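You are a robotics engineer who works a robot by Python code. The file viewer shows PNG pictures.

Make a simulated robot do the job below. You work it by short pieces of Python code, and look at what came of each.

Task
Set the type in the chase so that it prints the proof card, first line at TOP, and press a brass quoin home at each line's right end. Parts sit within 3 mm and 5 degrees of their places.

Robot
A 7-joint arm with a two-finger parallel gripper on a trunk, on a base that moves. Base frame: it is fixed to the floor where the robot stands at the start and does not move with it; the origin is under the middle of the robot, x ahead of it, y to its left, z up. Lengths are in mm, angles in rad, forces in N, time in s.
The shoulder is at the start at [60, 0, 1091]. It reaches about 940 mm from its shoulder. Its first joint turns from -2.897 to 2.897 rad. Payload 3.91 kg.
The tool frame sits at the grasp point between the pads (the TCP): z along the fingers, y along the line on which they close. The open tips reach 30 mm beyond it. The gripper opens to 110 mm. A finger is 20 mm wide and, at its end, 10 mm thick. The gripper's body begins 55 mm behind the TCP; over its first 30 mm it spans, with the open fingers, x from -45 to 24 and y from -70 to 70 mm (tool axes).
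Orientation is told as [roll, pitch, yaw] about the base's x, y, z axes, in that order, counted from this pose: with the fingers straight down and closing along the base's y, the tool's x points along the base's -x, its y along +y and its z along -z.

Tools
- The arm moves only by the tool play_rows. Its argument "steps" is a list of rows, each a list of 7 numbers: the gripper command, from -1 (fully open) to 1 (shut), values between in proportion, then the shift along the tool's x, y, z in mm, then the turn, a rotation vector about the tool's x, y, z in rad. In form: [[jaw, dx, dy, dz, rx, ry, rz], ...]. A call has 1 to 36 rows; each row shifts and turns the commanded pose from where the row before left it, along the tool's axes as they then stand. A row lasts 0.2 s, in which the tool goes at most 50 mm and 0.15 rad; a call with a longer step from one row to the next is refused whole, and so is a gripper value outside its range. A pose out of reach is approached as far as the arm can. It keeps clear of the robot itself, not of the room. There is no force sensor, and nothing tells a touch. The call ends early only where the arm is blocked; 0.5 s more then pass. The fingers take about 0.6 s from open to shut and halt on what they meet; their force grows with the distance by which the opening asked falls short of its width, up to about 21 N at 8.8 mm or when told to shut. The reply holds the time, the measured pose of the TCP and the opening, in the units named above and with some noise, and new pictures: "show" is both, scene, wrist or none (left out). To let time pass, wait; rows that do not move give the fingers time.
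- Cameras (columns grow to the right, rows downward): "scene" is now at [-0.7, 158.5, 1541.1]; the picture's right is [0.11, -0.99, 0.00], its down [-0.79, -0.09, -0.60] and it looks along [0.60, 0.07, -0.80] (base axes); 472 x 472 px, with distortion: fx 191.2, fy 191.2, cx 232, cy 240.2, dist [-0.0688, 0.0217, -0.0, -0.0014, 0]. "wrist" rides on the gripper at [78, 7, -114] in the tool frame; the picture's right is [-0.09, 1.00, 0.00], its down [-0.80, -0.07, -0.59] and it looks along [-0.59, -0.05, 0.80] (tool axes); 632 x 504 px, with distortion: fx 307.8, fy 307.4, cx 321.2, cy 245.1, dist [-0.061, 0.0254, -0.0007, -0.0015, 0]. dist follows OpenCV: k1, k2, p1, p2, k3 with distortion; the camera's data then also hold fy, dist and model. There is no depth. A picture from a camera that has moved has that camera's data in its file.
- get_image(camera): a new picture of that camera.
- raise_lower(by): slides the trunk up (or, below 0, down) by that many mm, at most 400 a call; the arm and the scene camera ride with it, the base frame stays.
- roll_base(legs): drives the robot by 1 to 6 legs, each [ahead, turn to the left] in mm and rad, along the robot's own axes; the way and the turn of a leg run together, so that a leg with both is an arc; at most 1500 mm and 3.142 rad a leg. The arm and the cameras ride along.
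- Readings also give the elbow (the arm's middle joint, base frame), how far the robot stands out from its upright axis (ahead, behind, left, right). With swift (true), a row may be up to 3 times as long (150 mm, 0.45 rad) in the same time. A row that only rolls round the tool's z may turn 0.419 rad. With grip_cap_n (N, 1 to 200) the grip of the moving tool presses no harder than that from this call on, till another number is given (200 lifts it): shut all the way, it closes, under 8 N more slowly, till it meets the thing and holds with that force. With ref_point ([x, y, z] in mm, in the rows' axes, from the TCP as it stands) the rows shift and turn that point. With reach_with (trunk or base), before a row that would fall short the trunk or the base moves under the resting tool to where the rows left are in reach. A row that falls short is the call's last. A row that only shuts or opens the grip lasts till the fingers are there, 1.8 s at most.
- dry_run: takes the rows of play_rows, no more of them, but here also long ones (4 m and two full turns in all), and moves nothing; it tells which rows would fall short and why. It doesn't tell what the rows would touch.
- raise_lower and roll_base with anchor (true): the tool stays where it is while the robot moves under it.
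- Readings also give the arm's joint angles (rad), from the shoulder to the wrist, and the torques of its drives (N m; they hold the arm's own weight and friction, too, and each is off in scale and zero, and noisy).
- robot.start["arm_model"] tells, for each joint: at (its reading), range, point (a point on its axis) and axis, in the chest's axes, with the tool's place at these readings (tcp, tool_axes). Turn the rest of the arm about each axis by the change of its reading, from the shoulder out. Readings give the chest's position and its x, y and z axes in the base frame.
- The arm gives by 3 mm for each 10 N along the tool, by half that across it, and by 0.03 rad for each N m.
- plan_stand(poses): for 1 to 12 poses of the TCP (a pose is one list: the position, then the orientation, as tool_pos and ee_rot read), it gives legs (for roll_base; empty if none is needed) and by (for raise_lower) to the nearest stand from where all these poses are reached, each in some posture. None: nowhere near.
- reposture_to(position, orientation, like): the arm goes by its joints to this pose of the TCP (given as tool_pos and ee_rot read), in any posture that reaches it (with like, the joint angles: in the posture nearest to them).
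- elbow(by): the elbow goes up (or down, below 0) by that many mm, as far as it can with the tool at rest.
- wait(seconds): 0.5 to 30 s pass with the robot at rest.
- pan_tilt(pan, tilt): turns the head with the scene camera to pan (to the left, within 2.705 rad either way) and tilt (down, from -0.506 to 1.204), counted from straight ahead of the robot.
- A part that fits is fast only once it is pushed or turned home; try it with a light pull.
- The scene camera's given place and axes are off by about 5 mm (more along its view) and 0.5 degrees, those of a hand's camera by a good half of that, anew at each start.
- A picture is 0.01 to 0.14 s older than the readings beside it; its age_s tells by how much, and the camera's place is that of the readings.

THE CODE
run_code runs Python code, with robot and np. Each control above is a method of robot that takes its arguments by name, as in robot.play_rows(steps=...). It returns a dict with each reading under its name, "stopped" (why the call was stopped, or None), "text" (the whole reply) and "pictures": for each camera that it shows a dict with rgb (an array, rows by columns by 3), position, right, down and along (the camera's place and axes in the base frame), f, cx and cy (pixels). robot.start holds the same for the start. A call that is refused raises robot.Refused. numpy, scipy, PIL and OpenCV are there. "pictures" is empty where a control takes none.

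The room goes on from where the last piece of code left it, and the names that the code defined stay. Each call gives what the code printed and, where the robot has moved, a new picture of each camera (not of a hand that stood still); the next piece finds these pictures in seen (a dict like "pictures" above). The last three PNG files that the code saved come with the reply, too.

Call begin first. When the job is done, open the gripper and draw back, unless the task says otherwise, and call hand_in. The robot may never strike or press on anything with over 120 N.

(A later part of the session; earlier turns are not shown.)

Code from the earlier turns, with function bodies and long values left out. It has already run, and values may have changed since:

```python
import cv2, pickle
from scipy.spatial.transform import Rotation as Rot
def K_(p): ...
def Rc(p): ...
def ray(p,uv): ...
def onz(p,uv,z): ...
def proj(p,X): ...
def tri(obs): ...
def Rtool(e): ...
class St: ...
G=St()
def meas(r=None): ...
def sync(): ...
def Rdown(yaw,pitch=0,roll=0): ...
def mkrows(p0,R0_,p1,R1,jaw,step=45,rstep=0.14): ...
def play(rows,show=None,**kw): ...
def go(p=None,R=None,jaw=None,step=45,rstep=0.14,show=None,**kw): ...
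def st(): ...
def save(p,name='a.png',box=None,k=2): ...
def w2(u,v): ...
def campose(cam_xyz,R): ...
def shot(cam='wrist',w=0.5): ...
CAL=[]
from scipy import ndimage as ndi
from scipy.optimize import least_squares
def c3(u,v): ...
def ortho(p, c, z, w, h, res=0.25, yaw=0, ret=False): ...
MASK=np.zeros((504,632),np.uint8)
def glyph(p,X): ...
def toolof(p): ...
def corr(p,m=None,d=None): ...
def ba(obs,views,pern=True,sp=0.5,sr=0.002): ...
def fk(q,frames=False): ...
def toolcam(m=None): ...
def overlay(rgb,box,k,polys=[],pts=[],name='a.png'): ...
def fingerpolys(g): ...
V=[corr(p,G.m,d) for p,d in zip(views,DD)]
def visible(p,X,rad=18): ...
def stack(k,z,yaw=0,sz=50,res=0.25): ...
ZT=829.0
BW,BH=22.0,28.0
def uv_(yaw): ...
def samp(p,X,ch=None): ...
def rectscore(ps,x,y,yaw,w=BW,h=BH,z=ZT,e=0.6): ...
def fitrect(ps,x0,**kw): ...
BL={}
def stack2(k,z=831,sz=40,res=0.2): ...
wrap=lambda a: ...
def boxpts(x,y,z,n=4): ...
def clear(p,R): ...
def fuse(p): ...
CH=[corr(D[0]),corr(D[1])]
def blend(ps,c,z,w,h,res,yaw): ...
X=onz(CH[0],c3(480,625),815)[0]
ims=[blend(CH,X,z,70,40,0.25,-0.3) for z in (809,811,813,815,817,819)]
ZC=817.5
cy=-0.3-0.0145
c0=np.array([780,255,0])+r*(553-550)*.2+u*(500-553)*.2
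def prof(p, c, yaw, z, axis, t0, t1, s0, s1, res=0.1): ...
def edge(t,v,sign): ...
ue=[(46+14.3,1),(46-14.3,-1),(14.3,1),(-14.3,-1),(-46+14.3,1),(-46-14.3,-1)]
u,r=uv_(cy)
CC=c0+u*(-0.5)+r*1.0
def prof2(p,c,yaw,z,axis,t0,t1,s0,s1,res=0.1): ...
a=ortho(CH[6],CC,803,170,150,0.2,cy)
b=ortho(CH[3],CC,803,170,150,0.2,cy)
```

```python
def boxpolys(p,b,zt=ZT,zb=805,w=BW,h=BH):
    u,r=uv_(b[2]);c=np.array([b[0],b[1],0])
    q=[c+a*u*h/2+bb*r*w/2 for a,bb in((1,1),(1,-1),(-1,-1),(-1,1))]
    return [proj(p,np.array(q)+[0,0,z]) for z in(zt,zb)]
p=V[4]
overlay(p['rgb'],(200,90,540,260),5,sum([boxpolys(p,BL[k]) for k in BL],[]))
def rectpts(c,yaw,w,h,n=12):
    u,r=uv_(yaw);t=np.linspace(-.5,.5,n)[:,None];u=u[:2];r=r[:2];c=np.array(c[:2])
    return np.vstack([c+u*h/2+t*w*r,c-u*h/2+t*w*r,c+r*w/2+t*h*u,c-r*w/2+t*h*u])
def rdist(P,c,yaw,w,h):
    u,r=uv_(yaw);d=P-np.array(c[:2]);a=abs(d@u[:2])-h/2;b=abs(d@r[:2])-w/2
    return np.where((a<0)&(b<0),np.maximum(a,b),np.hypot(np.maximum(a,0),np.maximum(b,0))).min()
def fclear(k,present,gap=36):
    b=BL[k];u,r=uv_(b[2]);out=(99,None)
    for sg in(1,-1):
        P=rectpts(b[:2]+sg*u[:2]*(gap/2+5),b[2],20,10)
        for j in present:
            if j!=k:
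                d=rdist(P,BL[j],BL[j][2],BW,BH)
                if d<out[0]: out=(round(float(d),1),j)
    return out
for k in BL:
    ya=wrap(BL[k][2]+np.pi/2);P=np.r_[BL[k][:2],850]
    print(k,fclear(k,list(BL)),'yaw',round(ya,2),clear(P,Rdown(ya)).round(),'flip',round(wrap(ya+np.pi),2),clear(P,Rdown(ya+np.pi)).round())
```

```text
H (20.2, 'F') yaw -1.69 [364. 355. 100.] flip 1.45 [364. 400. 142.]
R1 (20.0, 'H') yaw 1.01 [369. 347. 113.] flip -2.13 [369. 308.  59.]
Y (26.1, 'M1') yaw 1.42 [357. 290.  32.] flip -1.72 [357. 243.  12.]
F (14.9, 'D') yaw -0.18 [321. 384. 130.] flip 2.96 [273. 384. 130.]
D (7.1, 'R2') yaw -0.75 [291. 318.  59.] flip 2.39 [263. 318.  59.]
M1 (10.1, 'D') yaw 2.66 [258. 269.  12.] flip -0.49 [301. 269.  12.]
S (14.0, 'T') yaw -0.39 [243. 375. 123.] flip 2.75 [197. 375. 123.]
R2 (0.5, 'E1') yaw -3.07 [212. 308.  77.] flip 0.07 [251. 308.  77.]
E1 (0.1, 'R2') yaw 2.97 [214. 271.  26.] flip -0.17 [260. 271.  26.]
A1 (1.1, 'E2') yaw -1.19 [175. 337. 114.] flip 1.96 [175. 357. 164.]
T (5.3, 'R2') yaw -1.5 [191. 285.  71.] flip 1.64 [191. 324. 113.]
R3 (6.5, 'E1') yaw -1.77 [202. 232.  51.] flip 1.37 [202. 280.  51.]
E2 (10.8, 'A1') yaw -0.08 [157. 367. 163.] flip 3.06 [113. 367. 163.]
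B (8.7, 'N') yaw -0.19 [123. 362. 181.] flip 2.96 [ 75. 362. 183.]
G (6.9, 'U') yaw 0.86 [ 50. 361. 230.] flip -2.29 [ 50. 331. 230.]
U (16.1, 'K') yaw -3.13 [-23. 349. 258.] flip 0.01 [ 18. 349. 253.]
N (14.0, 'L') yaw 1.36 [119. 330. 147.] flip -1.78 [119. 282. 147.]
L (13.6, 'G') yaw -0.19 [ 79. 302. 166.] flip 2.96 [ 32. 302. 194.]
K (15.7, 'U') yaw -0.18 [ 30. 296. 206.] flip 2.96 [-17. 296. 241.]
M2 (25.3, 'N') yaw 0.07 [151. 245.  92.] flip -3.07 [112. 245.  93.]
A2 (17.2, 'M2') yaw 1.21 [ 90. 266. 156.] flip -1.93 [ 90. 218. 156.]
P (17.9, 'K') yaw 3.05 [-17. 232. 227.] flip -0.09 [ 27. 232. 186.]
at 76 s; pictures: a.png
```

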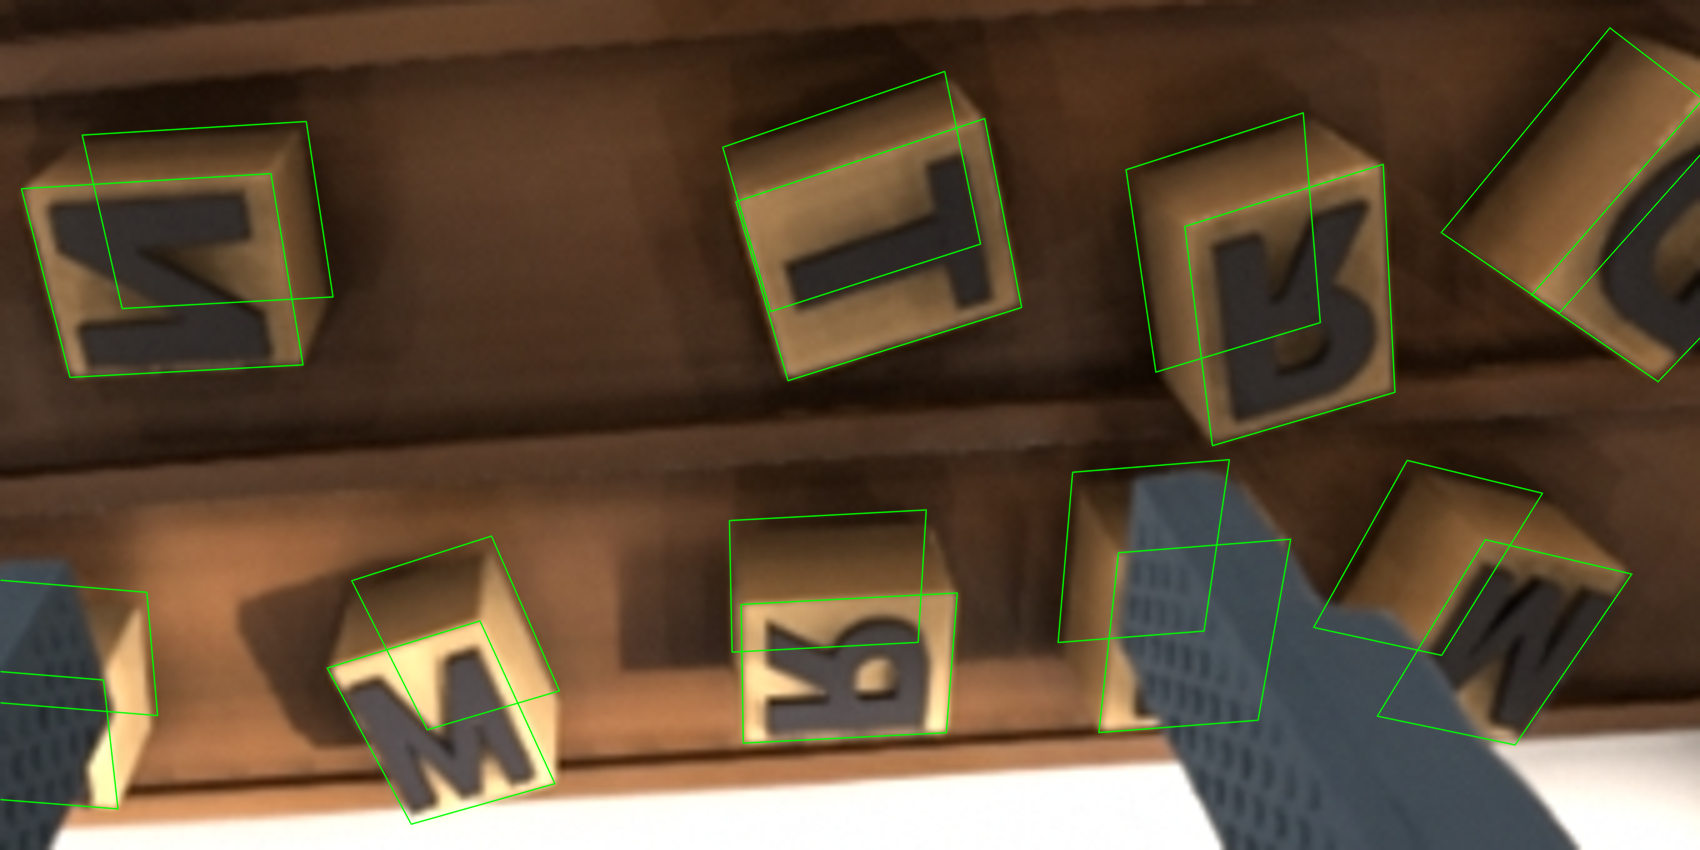

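```python
def jawof(g): return 1-2*g/110
def hull(m,uv,grow=1):
    h=cv2.convexHull(np.round(np.clip(uv,-3000,3000)).astype(np.int32)); cv2.fillConvexPoly(m,h,1)
    if grow: cv2.polylines(m,[h],True,1,2*grow+1)
def corners(x,y,z): return np.array([[a,b,c] for a in x for b in y for c in z],float)
def handmask(gap,held=None):
    m=np.zeros((504,632),np.uint8); tc=toolcam()
    cv2.fillPoly(m,[np.array([(0,504),(0,298),(113,295),(532,277),(632,277),(632,504)])],1)
    for sg in(-1,1):
        hull(m,proj(tc,corners((-10.5,10.5),(sg*gap/2,sg*(gap/2+11)),(30.5,-50))))
        hull(m,proj(tc,corners((-11,11),(sg*gap/2,sg*(gap/2+19)),(2,-50))))
    if held is not None: hull(m,proj(tc,held),2)
    return m
def samp(p,X,ch=None):
    g=p.get('_g')
    if g is None:
        f=p['rgb'].astype(np.float32); g=p['_g']=np.log(f[...,0]*.5+f[...,1]*.5+15)
    uv=proj(p,X.reshape(-1,3)); M=p.get('mask',MASK)
    v=ndi.map_coordinates(g,[uv[:,1],uv[:,0]],order=1,mode='nearest')
    ok=(uv[:,0]>1)&(uv[:,0]<630)&(uv[:,1]>1)&(uv[:,1]<400)
    ok[ok]&=M[uv[ok,1].astype(int),uv[ok,0].astype(int)]==0
    return v.reshape(X.shape[:-1]),ok.reshape(X.shape[:-1])
def look(held=None,w=0.5):
    p=fuse(shot(w=w)); p['gap']=G.last['finger_gap']; p['mask']=handmask(p['gap'],held); return p
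G.yaw=2.7
def goy(p,yaw=None,jaw=None,minc=8,step=40,**kw):
    p=np.array(p,float); yaw=G.yaw if yaw is None else yaw
    if jaw is not None: G.jaw=jaw
    n=int(max(1,np.ceil(np.linalg.norm(p-G.p)/step),np.ceil(abs(yaw-G.yaw)/0.14)))
    rows=[];pp,RR=G.p,G.R
    for i in range(1,n+1):
        pi=G.p+(p-G.p)*i/n;Ri=Rdown(G.yaw+(yaw-G.yaw)*i/n)
        c=clear(pi,Ri)
        if c.min()<minc: raise Exception(f'clearance {c} at {pi}')
        rows+=mkrows(pp,RR,pi,Ri,G.jaw,48,0.149);pp,RR=pi,Ri
    G.p,G.R,G.yaw=pp,RR,yaw
    r=play(rows,**kw)
    if r['stopped']: raise Exception('stopped')
    return r
def yawof(R): return np.arctan2(-R[1,0],-R[0,0])
def setjaw(g): 
    G.jaw=g; return play([[g,0,0,0,0,0,0]])
def hover(k,yaw,gap=36,z=878,show=True):
    b=BL[k]
    goy([b[0],b[1],z],yaw,jawof(gap))
    p=look(); nb,sc=fitrect([p],b)
    print(k,'refit',nb-b,'score',round(sc,2),'gap',p['gap'],'TP-cmd',p['TP']-G.p,'q',p['q'])
    if show: overlay(p['rgb'],(170,60,470,300),3,boxpolys(p,nb)[:1])
    return p,nb,sc
goy([740,120,920],1.3); goy([700,40,920],0.5); goy([670,50,920],-1.77)
p,nb,sc=hover('R3',wrap(BL['R3'][2]+np.pi/2)); st()
```

```text
R3 refit [ 0.129  0.326 -0.001] score 0.29 gap 36.2 TP-cmd [-0.276 -1.16   0.029] q [-0.302  0.625 -0.246  2.077  0.323  0.471  1.295]
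t 85.0 pos [666.5  83.4 878.3] err [ 1.063 -0.731  0.3  ] rot [0.008, 0.0, -1.769] rerr [-0.002 -0.008  0.001] gap 36.2 
  q [-0.302, 0.625, -0.246, 2.077, 0.323, 0.471, 1.295] tq [0.97, -17.7, -0.76, -5.16, 0.0, -0.11, 0.03] elb [486.8, 160.3, 1378.9]
at 85 s; pictures: scene, wrist, a.png
```

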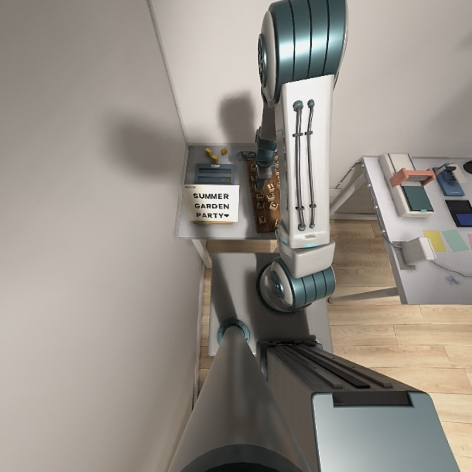

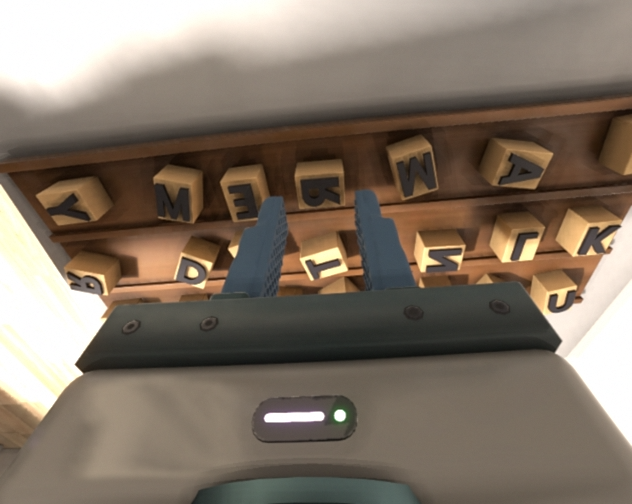

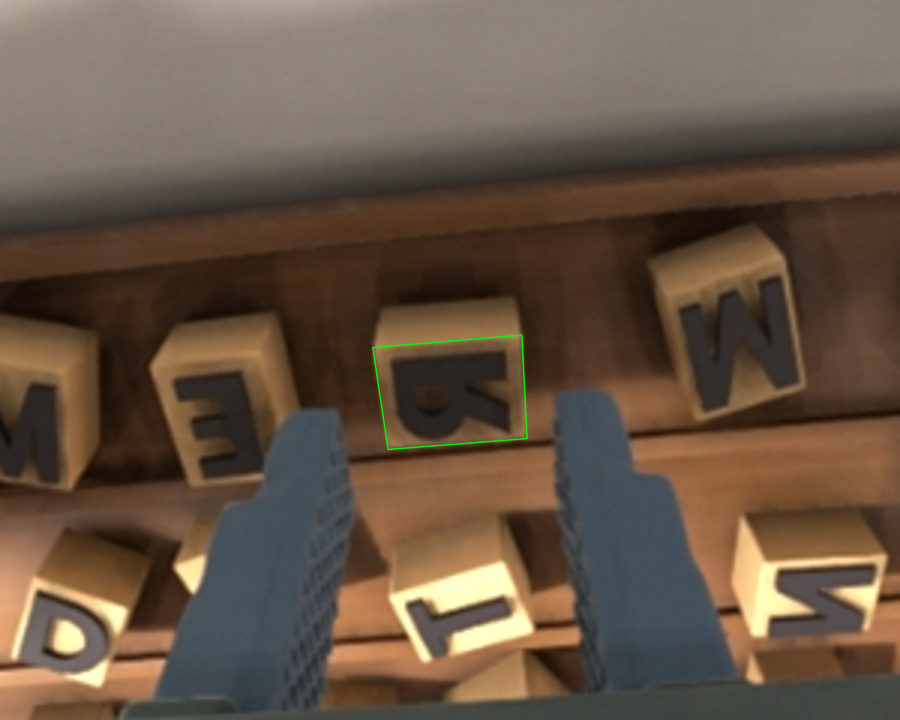

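```python
ZP=850.0
def grab(k,p,nb,off=(0,0),zp=None):
    zp=ZP if zp is None else zp
    tgt=(nb[:2]+BL[k][:2])/2+off if np.linalg.norm(nb[:2]-BL[k][:2])<1.2 else nb[:2]+off
    e=p['TP']-G.p
    goy([tgt[0]-.5*e[0],tgt[1]-.5*e[1],zp],step=12)
    p1=look(); print('down: TP-tgt',p1['TP']-[*tgt,zp],'rerr',Rot.from_matrix(p1['TR']@G.R.T).as_rotvec())
    setjaw(1.0); p2=look(); print('gap',p2['gap'],'TP-tgt',p2['TP']-[*tgt,zp])
    G.grip=(p1,p2,np.r_[tgt,nb[2]])
    goy(G.p+[0,0,12],step=8); goy(G.p+[0,0,35],step=25)
    p3=look(); print('lifted gap',p3['gap'])
    box=(260,150,380,260)
    save(np.hstack([q['rgb'][box[1]:box[3],box[0]:box[2]] for q in(p1,p2,p3)]),'b.png',k=4.5)
    return p3
p3=grab('R3',p,nb)
```

```text
down: TP-tgt [-0.965  0.259  0.498] rerr [-0.001 -0.006  0.   ]
gap 27.1 TP-tgt [-0.544  0.564  0.513]
lifted gap 27.1
at 90 s; pictures: scene, wrist, b.png
```

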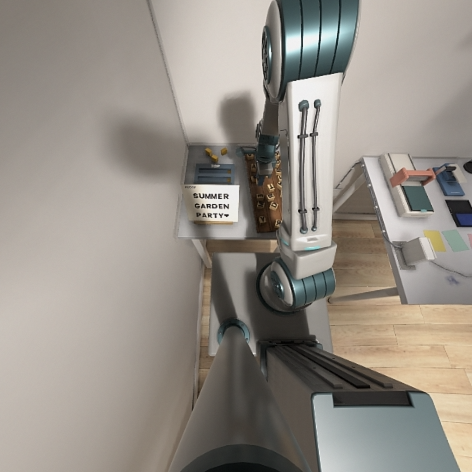

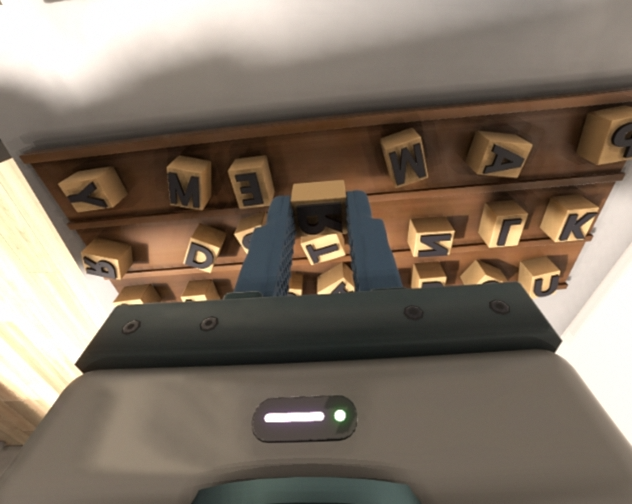

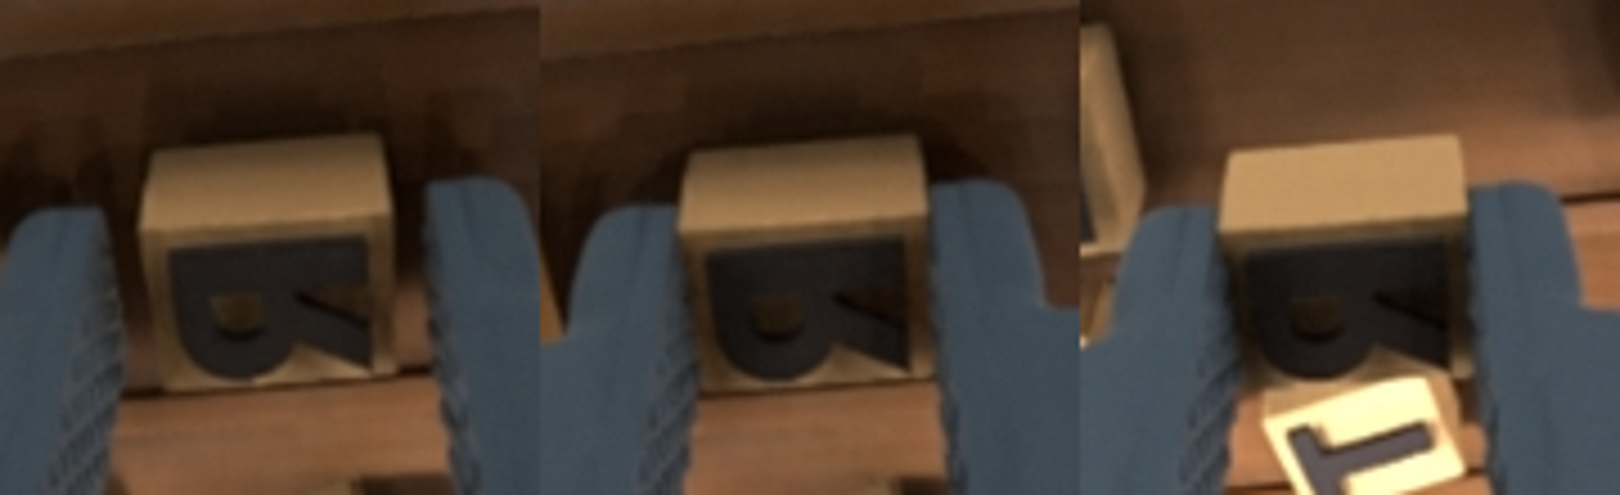

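```python
YP=cy+np.pi/2
U_,R_=uv_(cy)
def cpos(line,r,z=0): return CC+U_*(46-46*line)+R_*r+[0,0,z]
HELD=corners((-12,12),(-14,14),(18,47))
goy([680,50,900]); goy([740,90,900],YP); goy(cpos(0,-30,890)); goy(cpos(0,-63,868),step=15)
p=look(HELD); st()
tc=toolcam()
P=[proj(tc,[[11,-14,z],[11,14,z],[-11,14,z],[-11,-14,z]]) for z in(21.5,45)]
a=overlay(p['rgb'],(270,160,370,250),8,P,name=None); b=overlay(p['rgb'],(270,160,370,250),8,[],name=None)
save(np.hstack([a,b]),k=1)
```

```text
t 98.2 pos [832.7 301.8 869.1] err [ 0.556 -0.643  1.1  ] rot [-0.003, -0.003, 1.26] rerr [ 0.002 -0.004  0.004] gap 27.1 
  q [-0.232, 0.997, 0.469, 1.377, -0.51, 0.887, -0.709] tq [0.47, -23.22, 3.97, -6.93, 0.05, -0.13, 0.03] elb [574.4, 167.6, 1269.4]
at 98 s; pictures: scene, wrist, a.png
```

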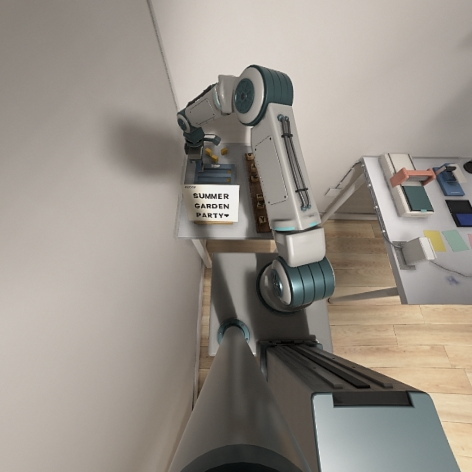

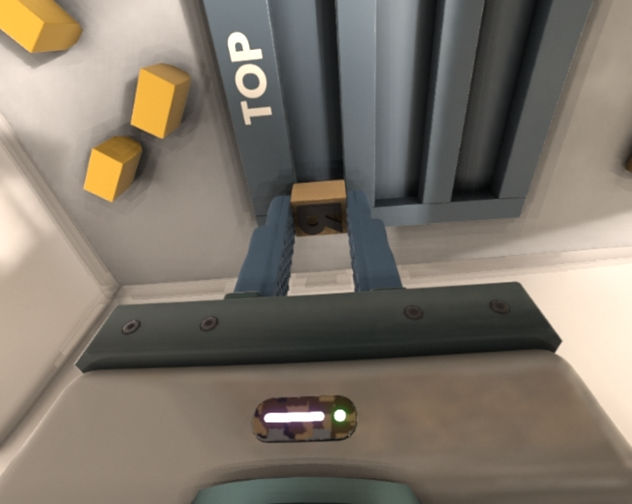

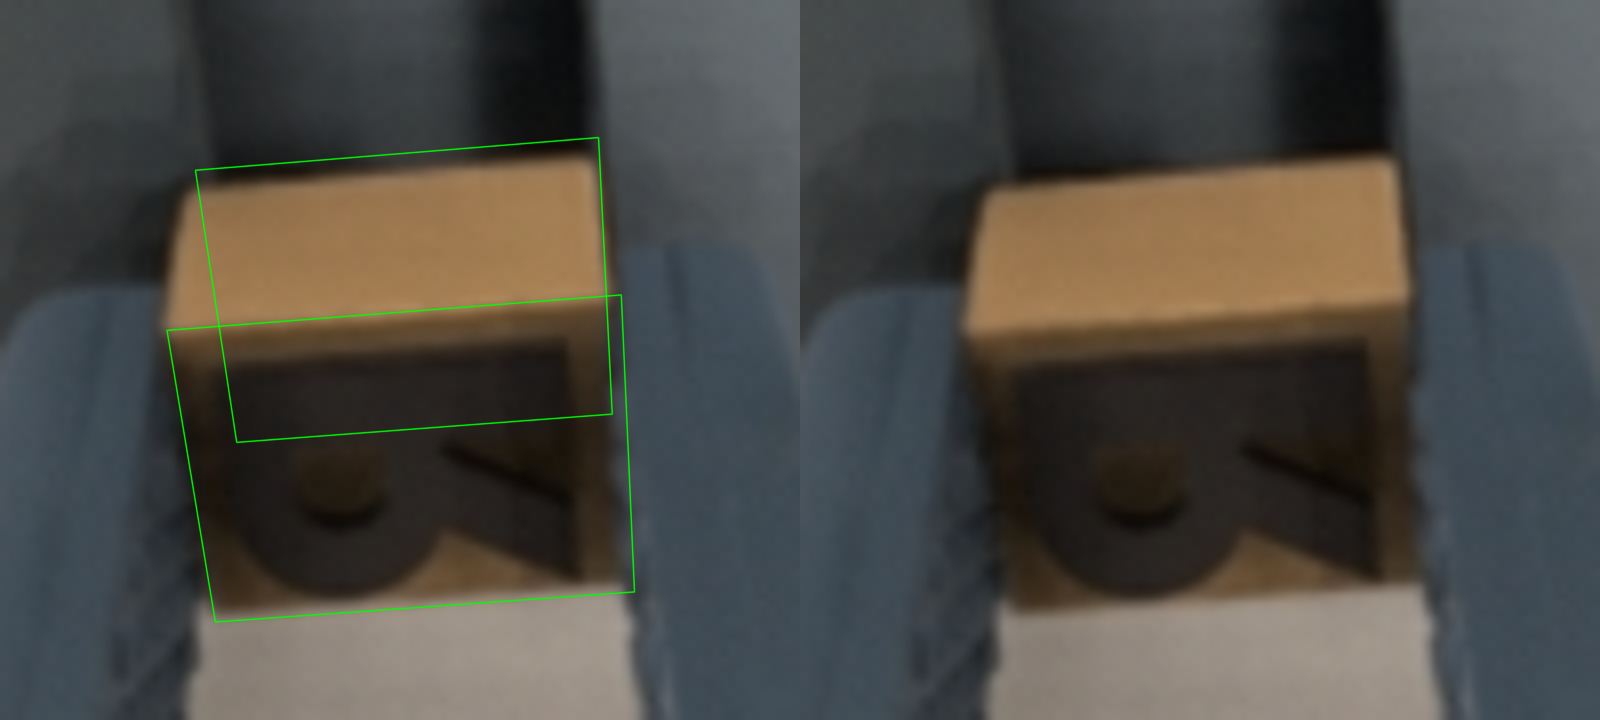

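```python
ims=[]
for c in ([693,20],[450,35]):
    ims.append(np.hstack([np.clip(blend(V,c,z,50,70,0.2,-0.19)*1.5,0,255).astype(np.uint8) for z in(803,805,807,809,811,813,815)]))
save(np.vstack(ims),k=1)
# correlation of the wood grain
c=[693,20]
for z in np.arange(801,814,1.):
    L=[]
    for q in V:
        if not visible(q,np.array([693,20,805.]),14): continue
        t,v=prof(q,c,-0.19,z,'r',-12,12,-8,8,0.2)
        if v is None: continue
        v=v-ndi.gaussian_filter1d(v,12); L.append(v/np.linalg.norm(v))
    L=np.array(L);print(z,len(L),round(((L@L.T).sum()-len(L))/(len(L)*(len(L)-1)),3))
```

```text
801.0 12 0.233
802.0 12 0.245
803.0 12 0.258
804.0 12 0.271
805.0 12 0.287
806.0 12 0.303
807.0 12 0.319
808.0 12 0.329
809.0 12 0.334
810.0 12 0.333
811.0 12 0.327
812.0 12 0.317
813.0 12 0.303
at 98 s; pictures: a.png
```

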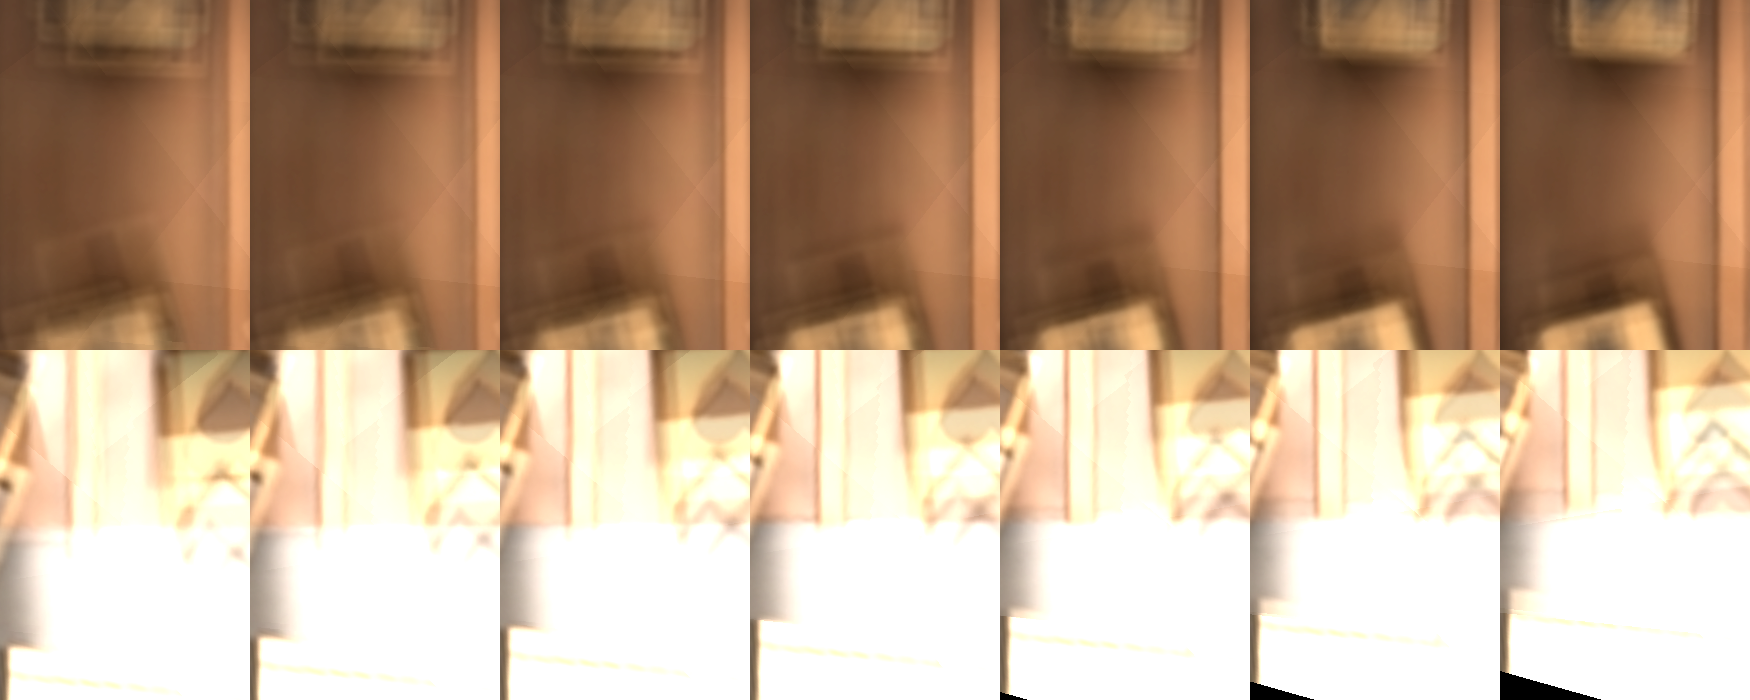

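```python
PLACED={}   # (line,col)->r
def scenemask(p):
    m=p['mask'].copy()
    for (l,c),r in PLACED.items():
        w=12 if c<6 else 9.5
        hull(m,proj(p,[cpos(l,r+a,z)+U_*b for a in(-w,w) for b in(-14.6,14.6) for z in(817,829 if c<6 else 845)]),2)
    return m
def edgepts():
    E=[]
    for l in range(3):
        for sg in(1,-1):
            for r in np.arange(-66,70,8.): E.append((46-46*l+sg*14.5,r,sg,0))
            for du in(-9,-3,3,9): E.append((46-46*l+du,sg*75,0,sg))
    return np.array(E,float)
EP=edgepts()
def fitchase(p,rng=2.5,verbose=False):
    q=dict(p);q['mask']=scenemask(p);q.pop('_g',None)
    a=np.zeros(4); rel=p['position']-CC; cu,cr,H=rel@U_,rel@R_,p['position'][2]-ZC
    t=np.arange(-rng,rng+.01,.1);ss=np.linspace(-2.5,2.5,6);rows=[];ys=[]
    for u,r,nu,nr in EP:
        n=U_*nu+R_*nr;tt=U_*nr+R_*nu
        X=CC+U_*u+R_*r+[0,0,ZC]+t[:,None,None]*n+ss[None,:,None]*tt
        v,ok=samp(q,X)
        if not ok.all(): continue
        v=np.exp(v).mean(1); d=np.gradient(ndi.gaussian_filter1d(v,2.5),t)
        i=np.argmax(d)
        if i<5 or i>len(t)-6 or d[i]<0.10*v.mean(): continue
        w=np.clip(d-d[i]*.6,0,None)*(abs(t-t[i])<.9); e=(w*t).sum()/w.sum()
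        # apparent shift = du,dr, yaw (ccw), dz
        rows.append([nu,nr,(nu*r-nr*u)/100,(nu*(u-cu)+nr*(r-cr))/H]);ys.append(e)
    A=np.array(rows);y=np.array(ys)
    so=least_squares(lambda a:np.r_[(A@a-y)/.15,a/[3,1.0,.5,.6]],np.zeros(4),loss='cauchy')
    a=so.x
    if verbose: print('  chase fit du,dr,yaw*100,dz',a,'n',len(y),'ends',int(abs(A[:,1]).sum()),'mad',np.median(abs(A@a-y)).round(2))
    return a
def inhand(p,zt,w=22.,h=28.,H=20.,verbose=True):
    tc=toolcam();f=p['rgb'].astype(np.float32);g=f[...,0]-f[...,2]
    def ed(P,n,rng=2.5):
        t=np.arange(-rng,rng+.01,.1);X=P[None]+t[:,None,None]*np.array(n,float)
        uv=proj(tc,X.reshape(-1,3));v=ndi.map_coordinates(g,[uv[:,1],uv[:,0]],order=1).reshape(X.shape[:2]).mean(1)
        d=-np.gradient(ndi.gaussian_filter1d(v,2),t);i=np.argmax(d);ww=np.clip(d-d[i]*.5,0,None)*(abs(t-t[i])<1.2);return (ww*t).sum()/ww.sum()
    x=ed(np.array([[w/2,y,zt+H] for y in np.linspace(-9,9,15)]),[1,0,0],4)
    zs=np.linspace(zt+10,zt+H-2,10)
    a=ed(np.array([[w/2+x,h/2,z] for z in zs]),[0,1,0]);b=ed(np.array([[w/2+x,-h/2,z] for z in zs]),[0,-1,0])
    xl=ed(np.array([[w/2,y,zt+H] for y in np.linspace(-11,-5,8)]),[1,0,0],4);xr=ed(np.array([[w/2,y,zt+H] for y in np.linspace(5,11,8)]),[1,0,0],4)
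    if verbose: print('  in hand x %.2f y %.2f width %.2f skew %.3f'%(x,(a-b)/2,h+a+b,(xr-xl)/16))
    return np.array([x,(a-b)/2,zt+H])
def offs(p,hb,line,verbose=True):
    a=fitchase(p,verbose=verbose)
    X=p['TP']+p['TR']@hb; d=X-cpos(line,0)
    r=d@R_; u=d@U_-a[0]-a[2]*r/100; r=r-a[1]+a[2]*(46-46*line)/100
    rv=Rot.from_matrix(p['TR']@Rdown(YP+G.flip*np.pi).T).as_rotvec()
    o=np.array([u,r,X[2]-ZC-a[3],rv[2]-a[2]/100])
    if verbose: print('  block u %.2f r %.2f bottom-rim %.2f dyaw %.4f'%tuple(o),'tilt u,r %.4f %.4f'%(rv@U_,rv@R_),'TP-cmd',p['TP']-G.p)
    return o
G.flip=0
zt=G.grip[1]['TP'][2]-ZT; print(zt)
hb=inhand(p,zt); o=offs(p,hb,0)
goy(G.p-U_*o[0]+R_*(-61-o[1])+[0,0,2.5-o[2]]); p=look(HELD); hb=inhand(p,zt); o=offs(p,hb,0)
```

```text
21.51349943133448
  in hand x 0.24 y -0.46 width 27.93 skew 0.001
  chase fit du,dr,yaw*100,dz [0.179 0.417 0.125 1.132] n 70 ends 8 mad 0.05
  block u 0.26 r -62.45 bottom-rim 8.70 dyaw 0.0028 tilt u,r 0.0020 0.0014 TP-cmd [-0.379 -0.666  0.842]
  in hand x 0.22 y -0.47 width 27.95 skew 0.006
  chase fit du,dr,yaw*100,dz [-0.2    0.368  0.083  1.381] n 67 ends 6 mad 0.06
  block u 0.46 r -61.55 bottom-rim 2.93 dyaw 0.0027 tilt u,r 0.0019 0.0005 TP-cmd [-0.08  -0.163  1.525]
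at 99 s; pictures: scene, wrist
```

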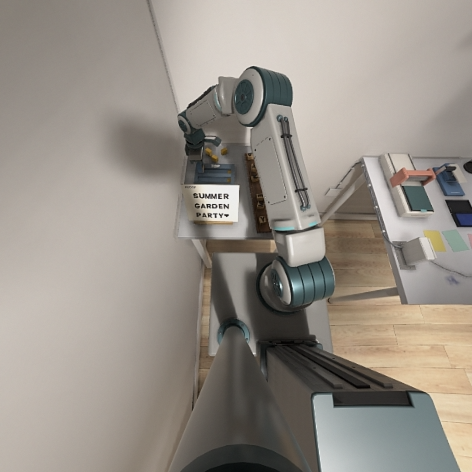

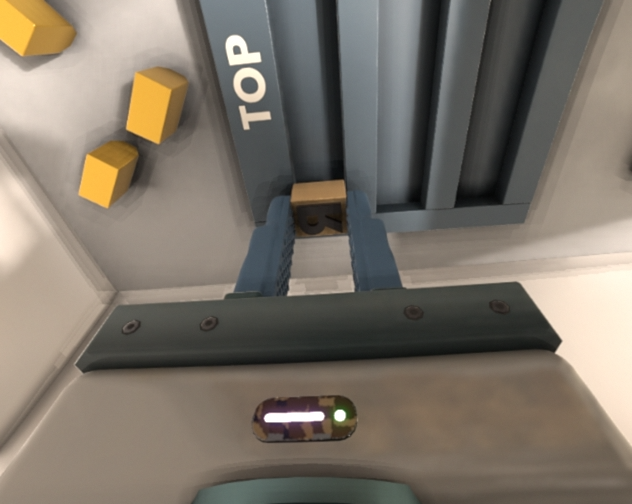

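```python
goy(G.p-U_*o[0]+[0,0,-1.2]); p=look(HELD); o=offs(p,hb,0)
goy(G.p-U_*o[0]*.7+[0,0,-4.0],step=1.5); p=look(HELD); hb=inhand(p,zt); o=offs(p,hb,0); st()
save(p,box=(220,120,420,280),k=5)
```

```text
chase fit du,dr,yaw*100,dz [0.176 0.109 0.047 0.818] n 68 ends 6 mad 0.05
  block u 0.58 r -61.85 bottom-rim 1.59 dyaw 0.0027 tilt u,r 0.0015 0.0009 TP-cmd [1.003 0.066 0.819]
  in hand x 0.16 y -0.43 width 27.92 skew 0.009
  chase fit du,dr,yaw*100,dz [ 0.211 -0.154  0.087  0.663] n 67 ends 6 mad 0.05
  block u -0.27 r -61.19 bottom-rim -2.41 dyaw 0.0032 tilt u,r 0.0019 0.0018 TP-cmd [ 0.456 -0.24   0.66 ]
t 101.6 pos [832.1 301.7 857.1] err [1.473 0.293 0.498] rot [-0.003, -0.002, 1.261] rerr [ 0.001 -0.003  0.005] gap 27.1 
  q [-0.234, 1.012, 0.463, 1.379, -0.517, 0.867, -0.705] tq [0.58, -23.5, 3.83, -6.61, 0.04, -0.16, 0.03] elb [575.2, 165.2, 1264.8]
at 102 s; pictures: scene, wrist, a.png
```

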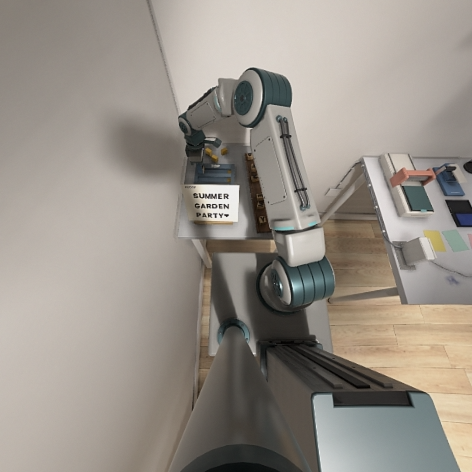

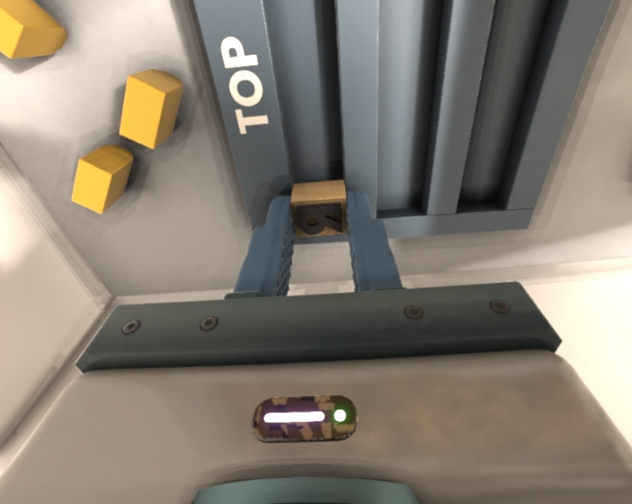

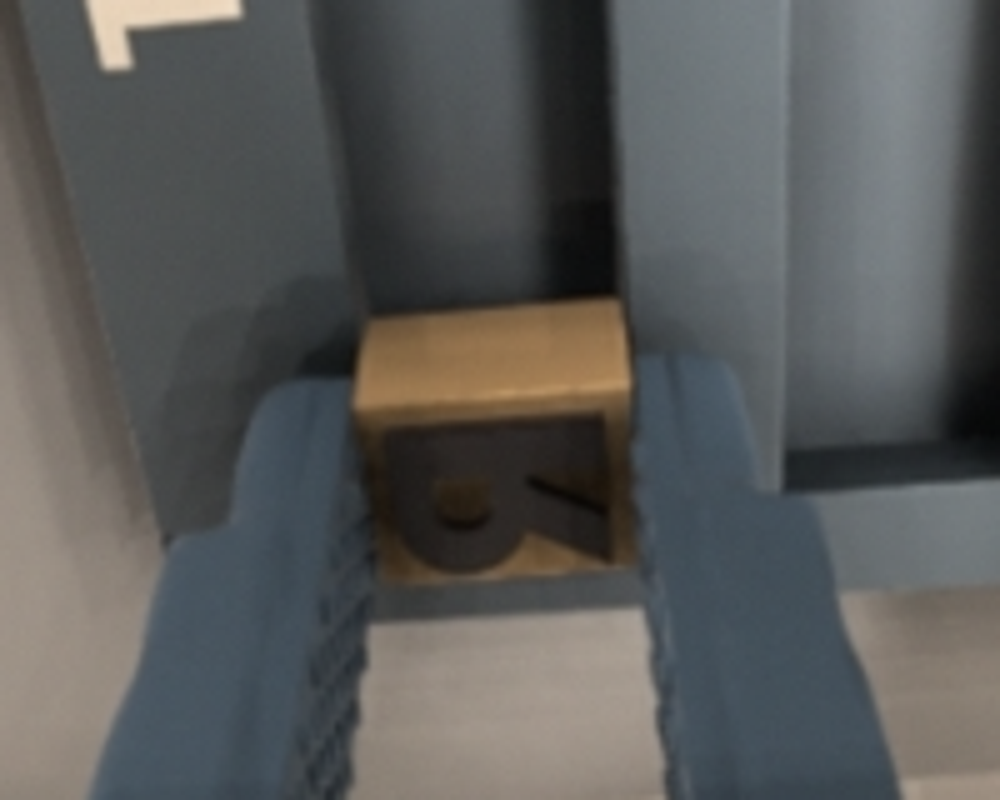

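```python
goy(G.p+[0,0,-7.8],step=3); p=look(HELD); hb=inhand(p,zt); o=offs(p,hb,0)
goy(G.p+R_*(-64.2-o[1]),step=1.5); p=look(HELD); hb=inhand(p,zt); o=offs(p,hb,0); st()
setjaw(jawof(34)); p1=look(HELD)
goy(G.p+[0,0,25],step=10); PLACED[(0,0)]=o[1]
p2=look(); 
save(np.hstack([q['rgb'][120:280,240:400] for q in(p,p1,p2)]),k=3.5)
print(fitchase(p2,verbose=True))
```

```text
in hand x 0.01 y -0.29 width 28.11 skew 0.007
  chase fit du,dr,yaw*100,dz [-0.019  0.502  0.078  1.253] n 65 ends 6 mad 0.06
  block u -0.25 r -61.36 bottom-rim -9.65 dyaw 0.0022 tilt u,r 0.0015 -0.0000 TP-cmd [ 0.277 -0.825  1.818]
  in hand x -0.02 y -0.33 width 28.12 skew 0.014
  chase fit du,dr,yaw*100,dz [ 0.129 -0.245  0.121  1.231] n 66 ends 6 mad 0.06
  block u -0.18 r -63.85 bottom-rim -9.59 dyaw 0.0026 tilt u,r 0.0004 0.0004 TP-cmd [ 0.53  -0.456  1.851]
t 104.1 pos [832.8 303.7 849.8] err [ 1.296 -0.405  0.998] rot [-0.001, -0.001, 1.261] rerr [ 0.001 -0.001  0.005] gap 27.1 
  q [-0.243, 1.028, 0.456, 1.368, -0.52, 0.864, -0.702] tq [0.02, -23.67, 4.44, -6.61, 0.2, -0.47, 0.05] elb [578.4, 164.4, 1258.3]
  chase fit du,dr,yaw*100,dz [-0.312  0.642  0.026  1.342] n 69 ends 7 mad 0.04
[-0.312  0.642  0.026  1.342]
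at 107 s; pictures: scene, wrist, a.png
```

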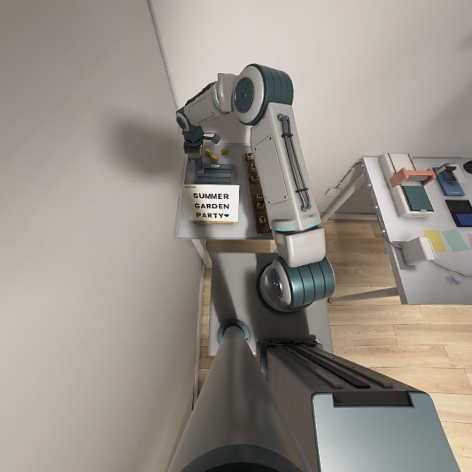

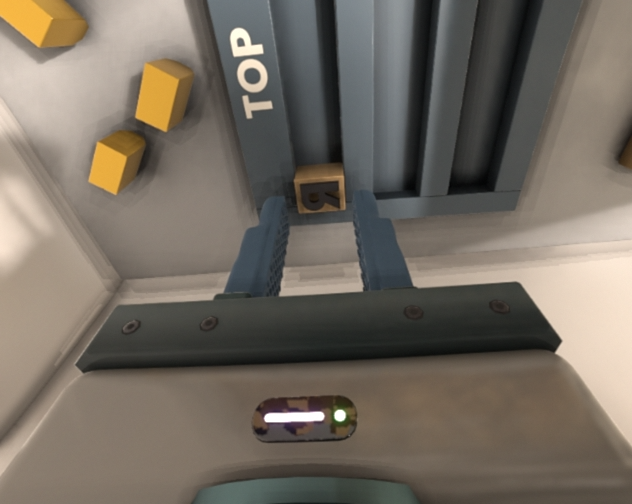

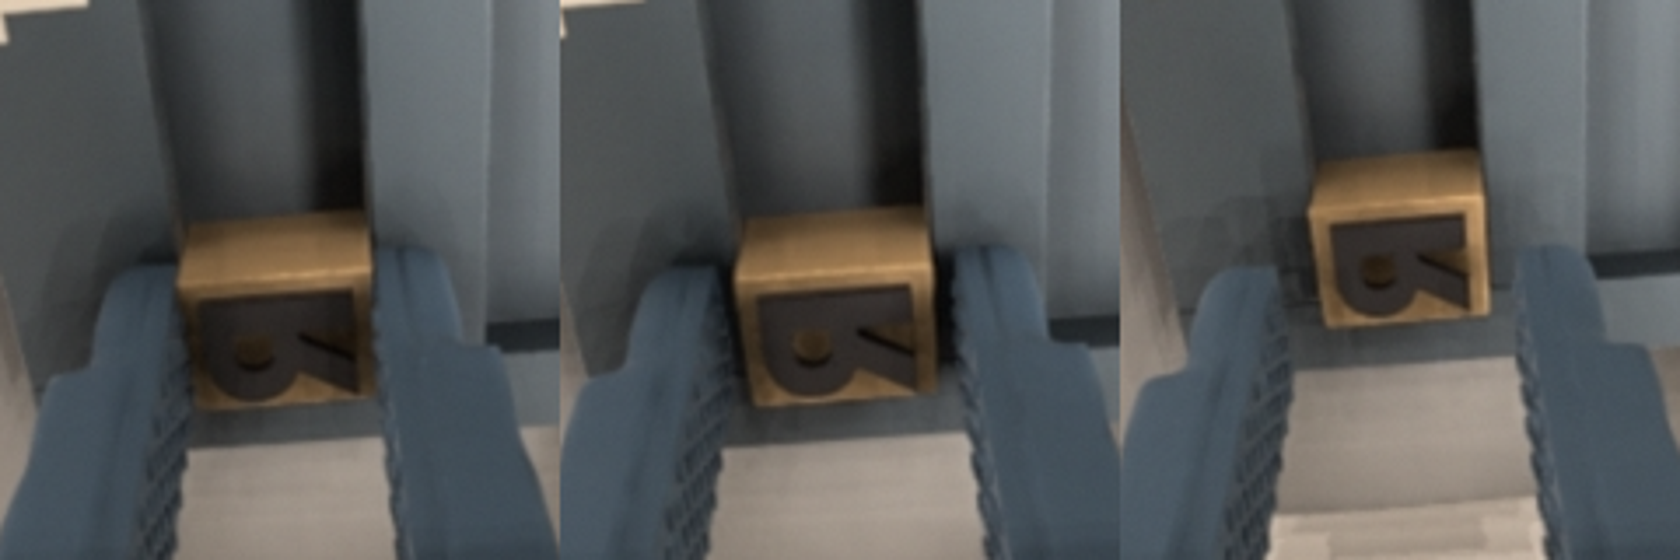

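```python
ZC=818.5; ZP=851.0
PRESENT=[k for k in BL if k!='R3']
def pick(k,flip=0,yaw=None,gap=36,off=(0,0),via=None):
    ya=wrap(BL[k][2]+np.pi/2+flip*np.pi) if yaw is None else yaw
    G.flip=flip
    if G.p[2]<895: goy([*G.p[:2],900])
    G.jaw=jawof(gap)
    mid=np.array(via if via is not None else [700,40,900.])
    goy([750,110,900]) if G.p[1]>130 else None
    goy(mid,ya); goy([*BL[k][:2],900])
    p,nb,sc=hover(k,ya,gap)
    if np.linalg.norm(nb[:2]-BL[k][:2])>1.8 or abs(nb[2]-BL[k][2])>0.06 or sc<0.12: raise Exception('block not where expected')
    G.hv=p
    p3=grab(k,p,nb,np.array(off)); G.zt=G.grip[1]['TP'][2]-ZT
    if not 26<p3['gap']<28.5: raise Exception('bad grip')
    PRESENT.remove(k); G.k=k
def carry(line,col,via=None):
    ya=YP-G.flip*np.pi
    goy([*G.p[:2],900]); goy(via if via is not None else [720,50,900]); goy([740,70,900],ya)
    r=-64+22*col
    goy(cpos(line,r+3,890)); goy(cpos(line,r+3,868),step=12)
def insert(line,col,rt=None,verbose=False):
    rt=(-64+22*col if col==0 else PLACED[(line,col-1)]+22) if rt is None else rt
    zt=G.zt
    p=look(HELD); hb=inhand(p,zt); o=offs(p,hb,line,verbose)
    if abs(hb[0])>2 or abs(hb[1]+.45)>.6: raise Exception('odd in-hand pose')
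    for att in range(3):
        for it in range(5):
            if it and abs(o[0])<0.3 and o[1]>rt+1.5 and o[2]<3.2 and abs(o[3])<0.008: break
            zz=2.4 if it==0 else 1.8
            goy(G.p-U_*o[0]*(1 if it==0 else .8)+R_*(rt+3-o[1])*(1 if it==0 else .5)+[0,0,zz-o[2]],G.yaw-(o[3] if abs(o[3])>.004 else 0),step=6)
            p=look(HELD); o=offs(p,hb,line,verbose)
        z0=o[2]; print('  aligned',it,o)
        goy(G.p-U_*o[0]*.5+[0,0,-3.0-z0],step=1.6); p=look(HELD); h2=inhand(p,zt,verbose=verbose); o=offs(p,hb,line,verbose); print('  entered',o,'slip',h2-hb)
        if o[2]<-1.6 and abs(h2[0]-hb[0])<0.45: break
        print('  NOT IN, lifting'); goy(G.p+[0,0,6],step=3); p=look(HELD); hb=inhand(p,zt); o=offs(p,hb,line,verbose)
    else: raise Exception('did not enter')
    goy(G.p+[0,0,-9.0-o[2]],step=3); p=look(HELD); o=offs(p,hb,line,verbose); print('  down',o)
    if o[2]>-7.5: raise Exception('not down')
    for it in range(2):
        goy(G.p+R_*(rt-0.4-o[1]),step=1.5); p=look(HELD); h2=inhand(p,zt,verbose=verbose); o=offs(p,hb,line,verbose); print('  slid',o,'target',rt,'slip',h2-hb)
        if o[1]<rt+0.35: break
    setjaw(jawof(34)); robot.wait(seconds=0.5)
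    goy(G.p+[0,0,26],step=9); PLACED[(line,col)]=-64+22*col
    p2=look(); G.after=p2
    a=fitchase(p2); c=cpos(line,-64+22*col)+U_*a[0]+R_*a[1]
    nb,sc=fitrect([p2],[c[0],c[1],cy],z=ZC+a[3]+10.2); d=np.r_[nb[:2],0]-c
    print('  result: u %.2f r-nominal %.2f yaw %.3f score %.2f'%(d@U_,d@R_,nb[2]-cy,sc),'chase',a)
    return p2
pick('E2'); carry(0,1); p2=insert(0,1); save(p2,'c.png',(170,60,470,300),3)
```

```text
E2 refit [ 0.322 -0.286  0.006] score 0.63 gap 36.1 TP-cmd [ 0.33  -0.555 -0.471] q [ 0.251  0.703  0.157  1.88  -0.183  0.565 -0.183]
down: TP-tgt [ 0.123 -0.03   0.008] rerr [-0.001 -0.007 -0.002]
gap 26.9 TP-tgt [-0.113 -0.429 -0.028]
lifted gap 26.9
  in hand x 0.35 y -0.41 width 27.95 skew -0.004
  aligned 1 [  0.207 -39.272   2.101  -0.   ]
  entered [  0.338 -38.777  -2.402  -0.   ] slip [-0.091  0.039  0.   ]
  down [  0.364 -39.069  -9.021  -0.   ]
  slid [  0.358 -41.714  -9.275  -0.   ] target -41.8477333216451 slip [-0.203  0.077  0.   ]
  result: u 0.44 r-nominal 0.85 yaw -0.002 score 0.49 chase [ 0.019 -0.649 -0.05   0.153]
at 133 s; pictures: scene, wrist, a.png, b.png, c.png
```

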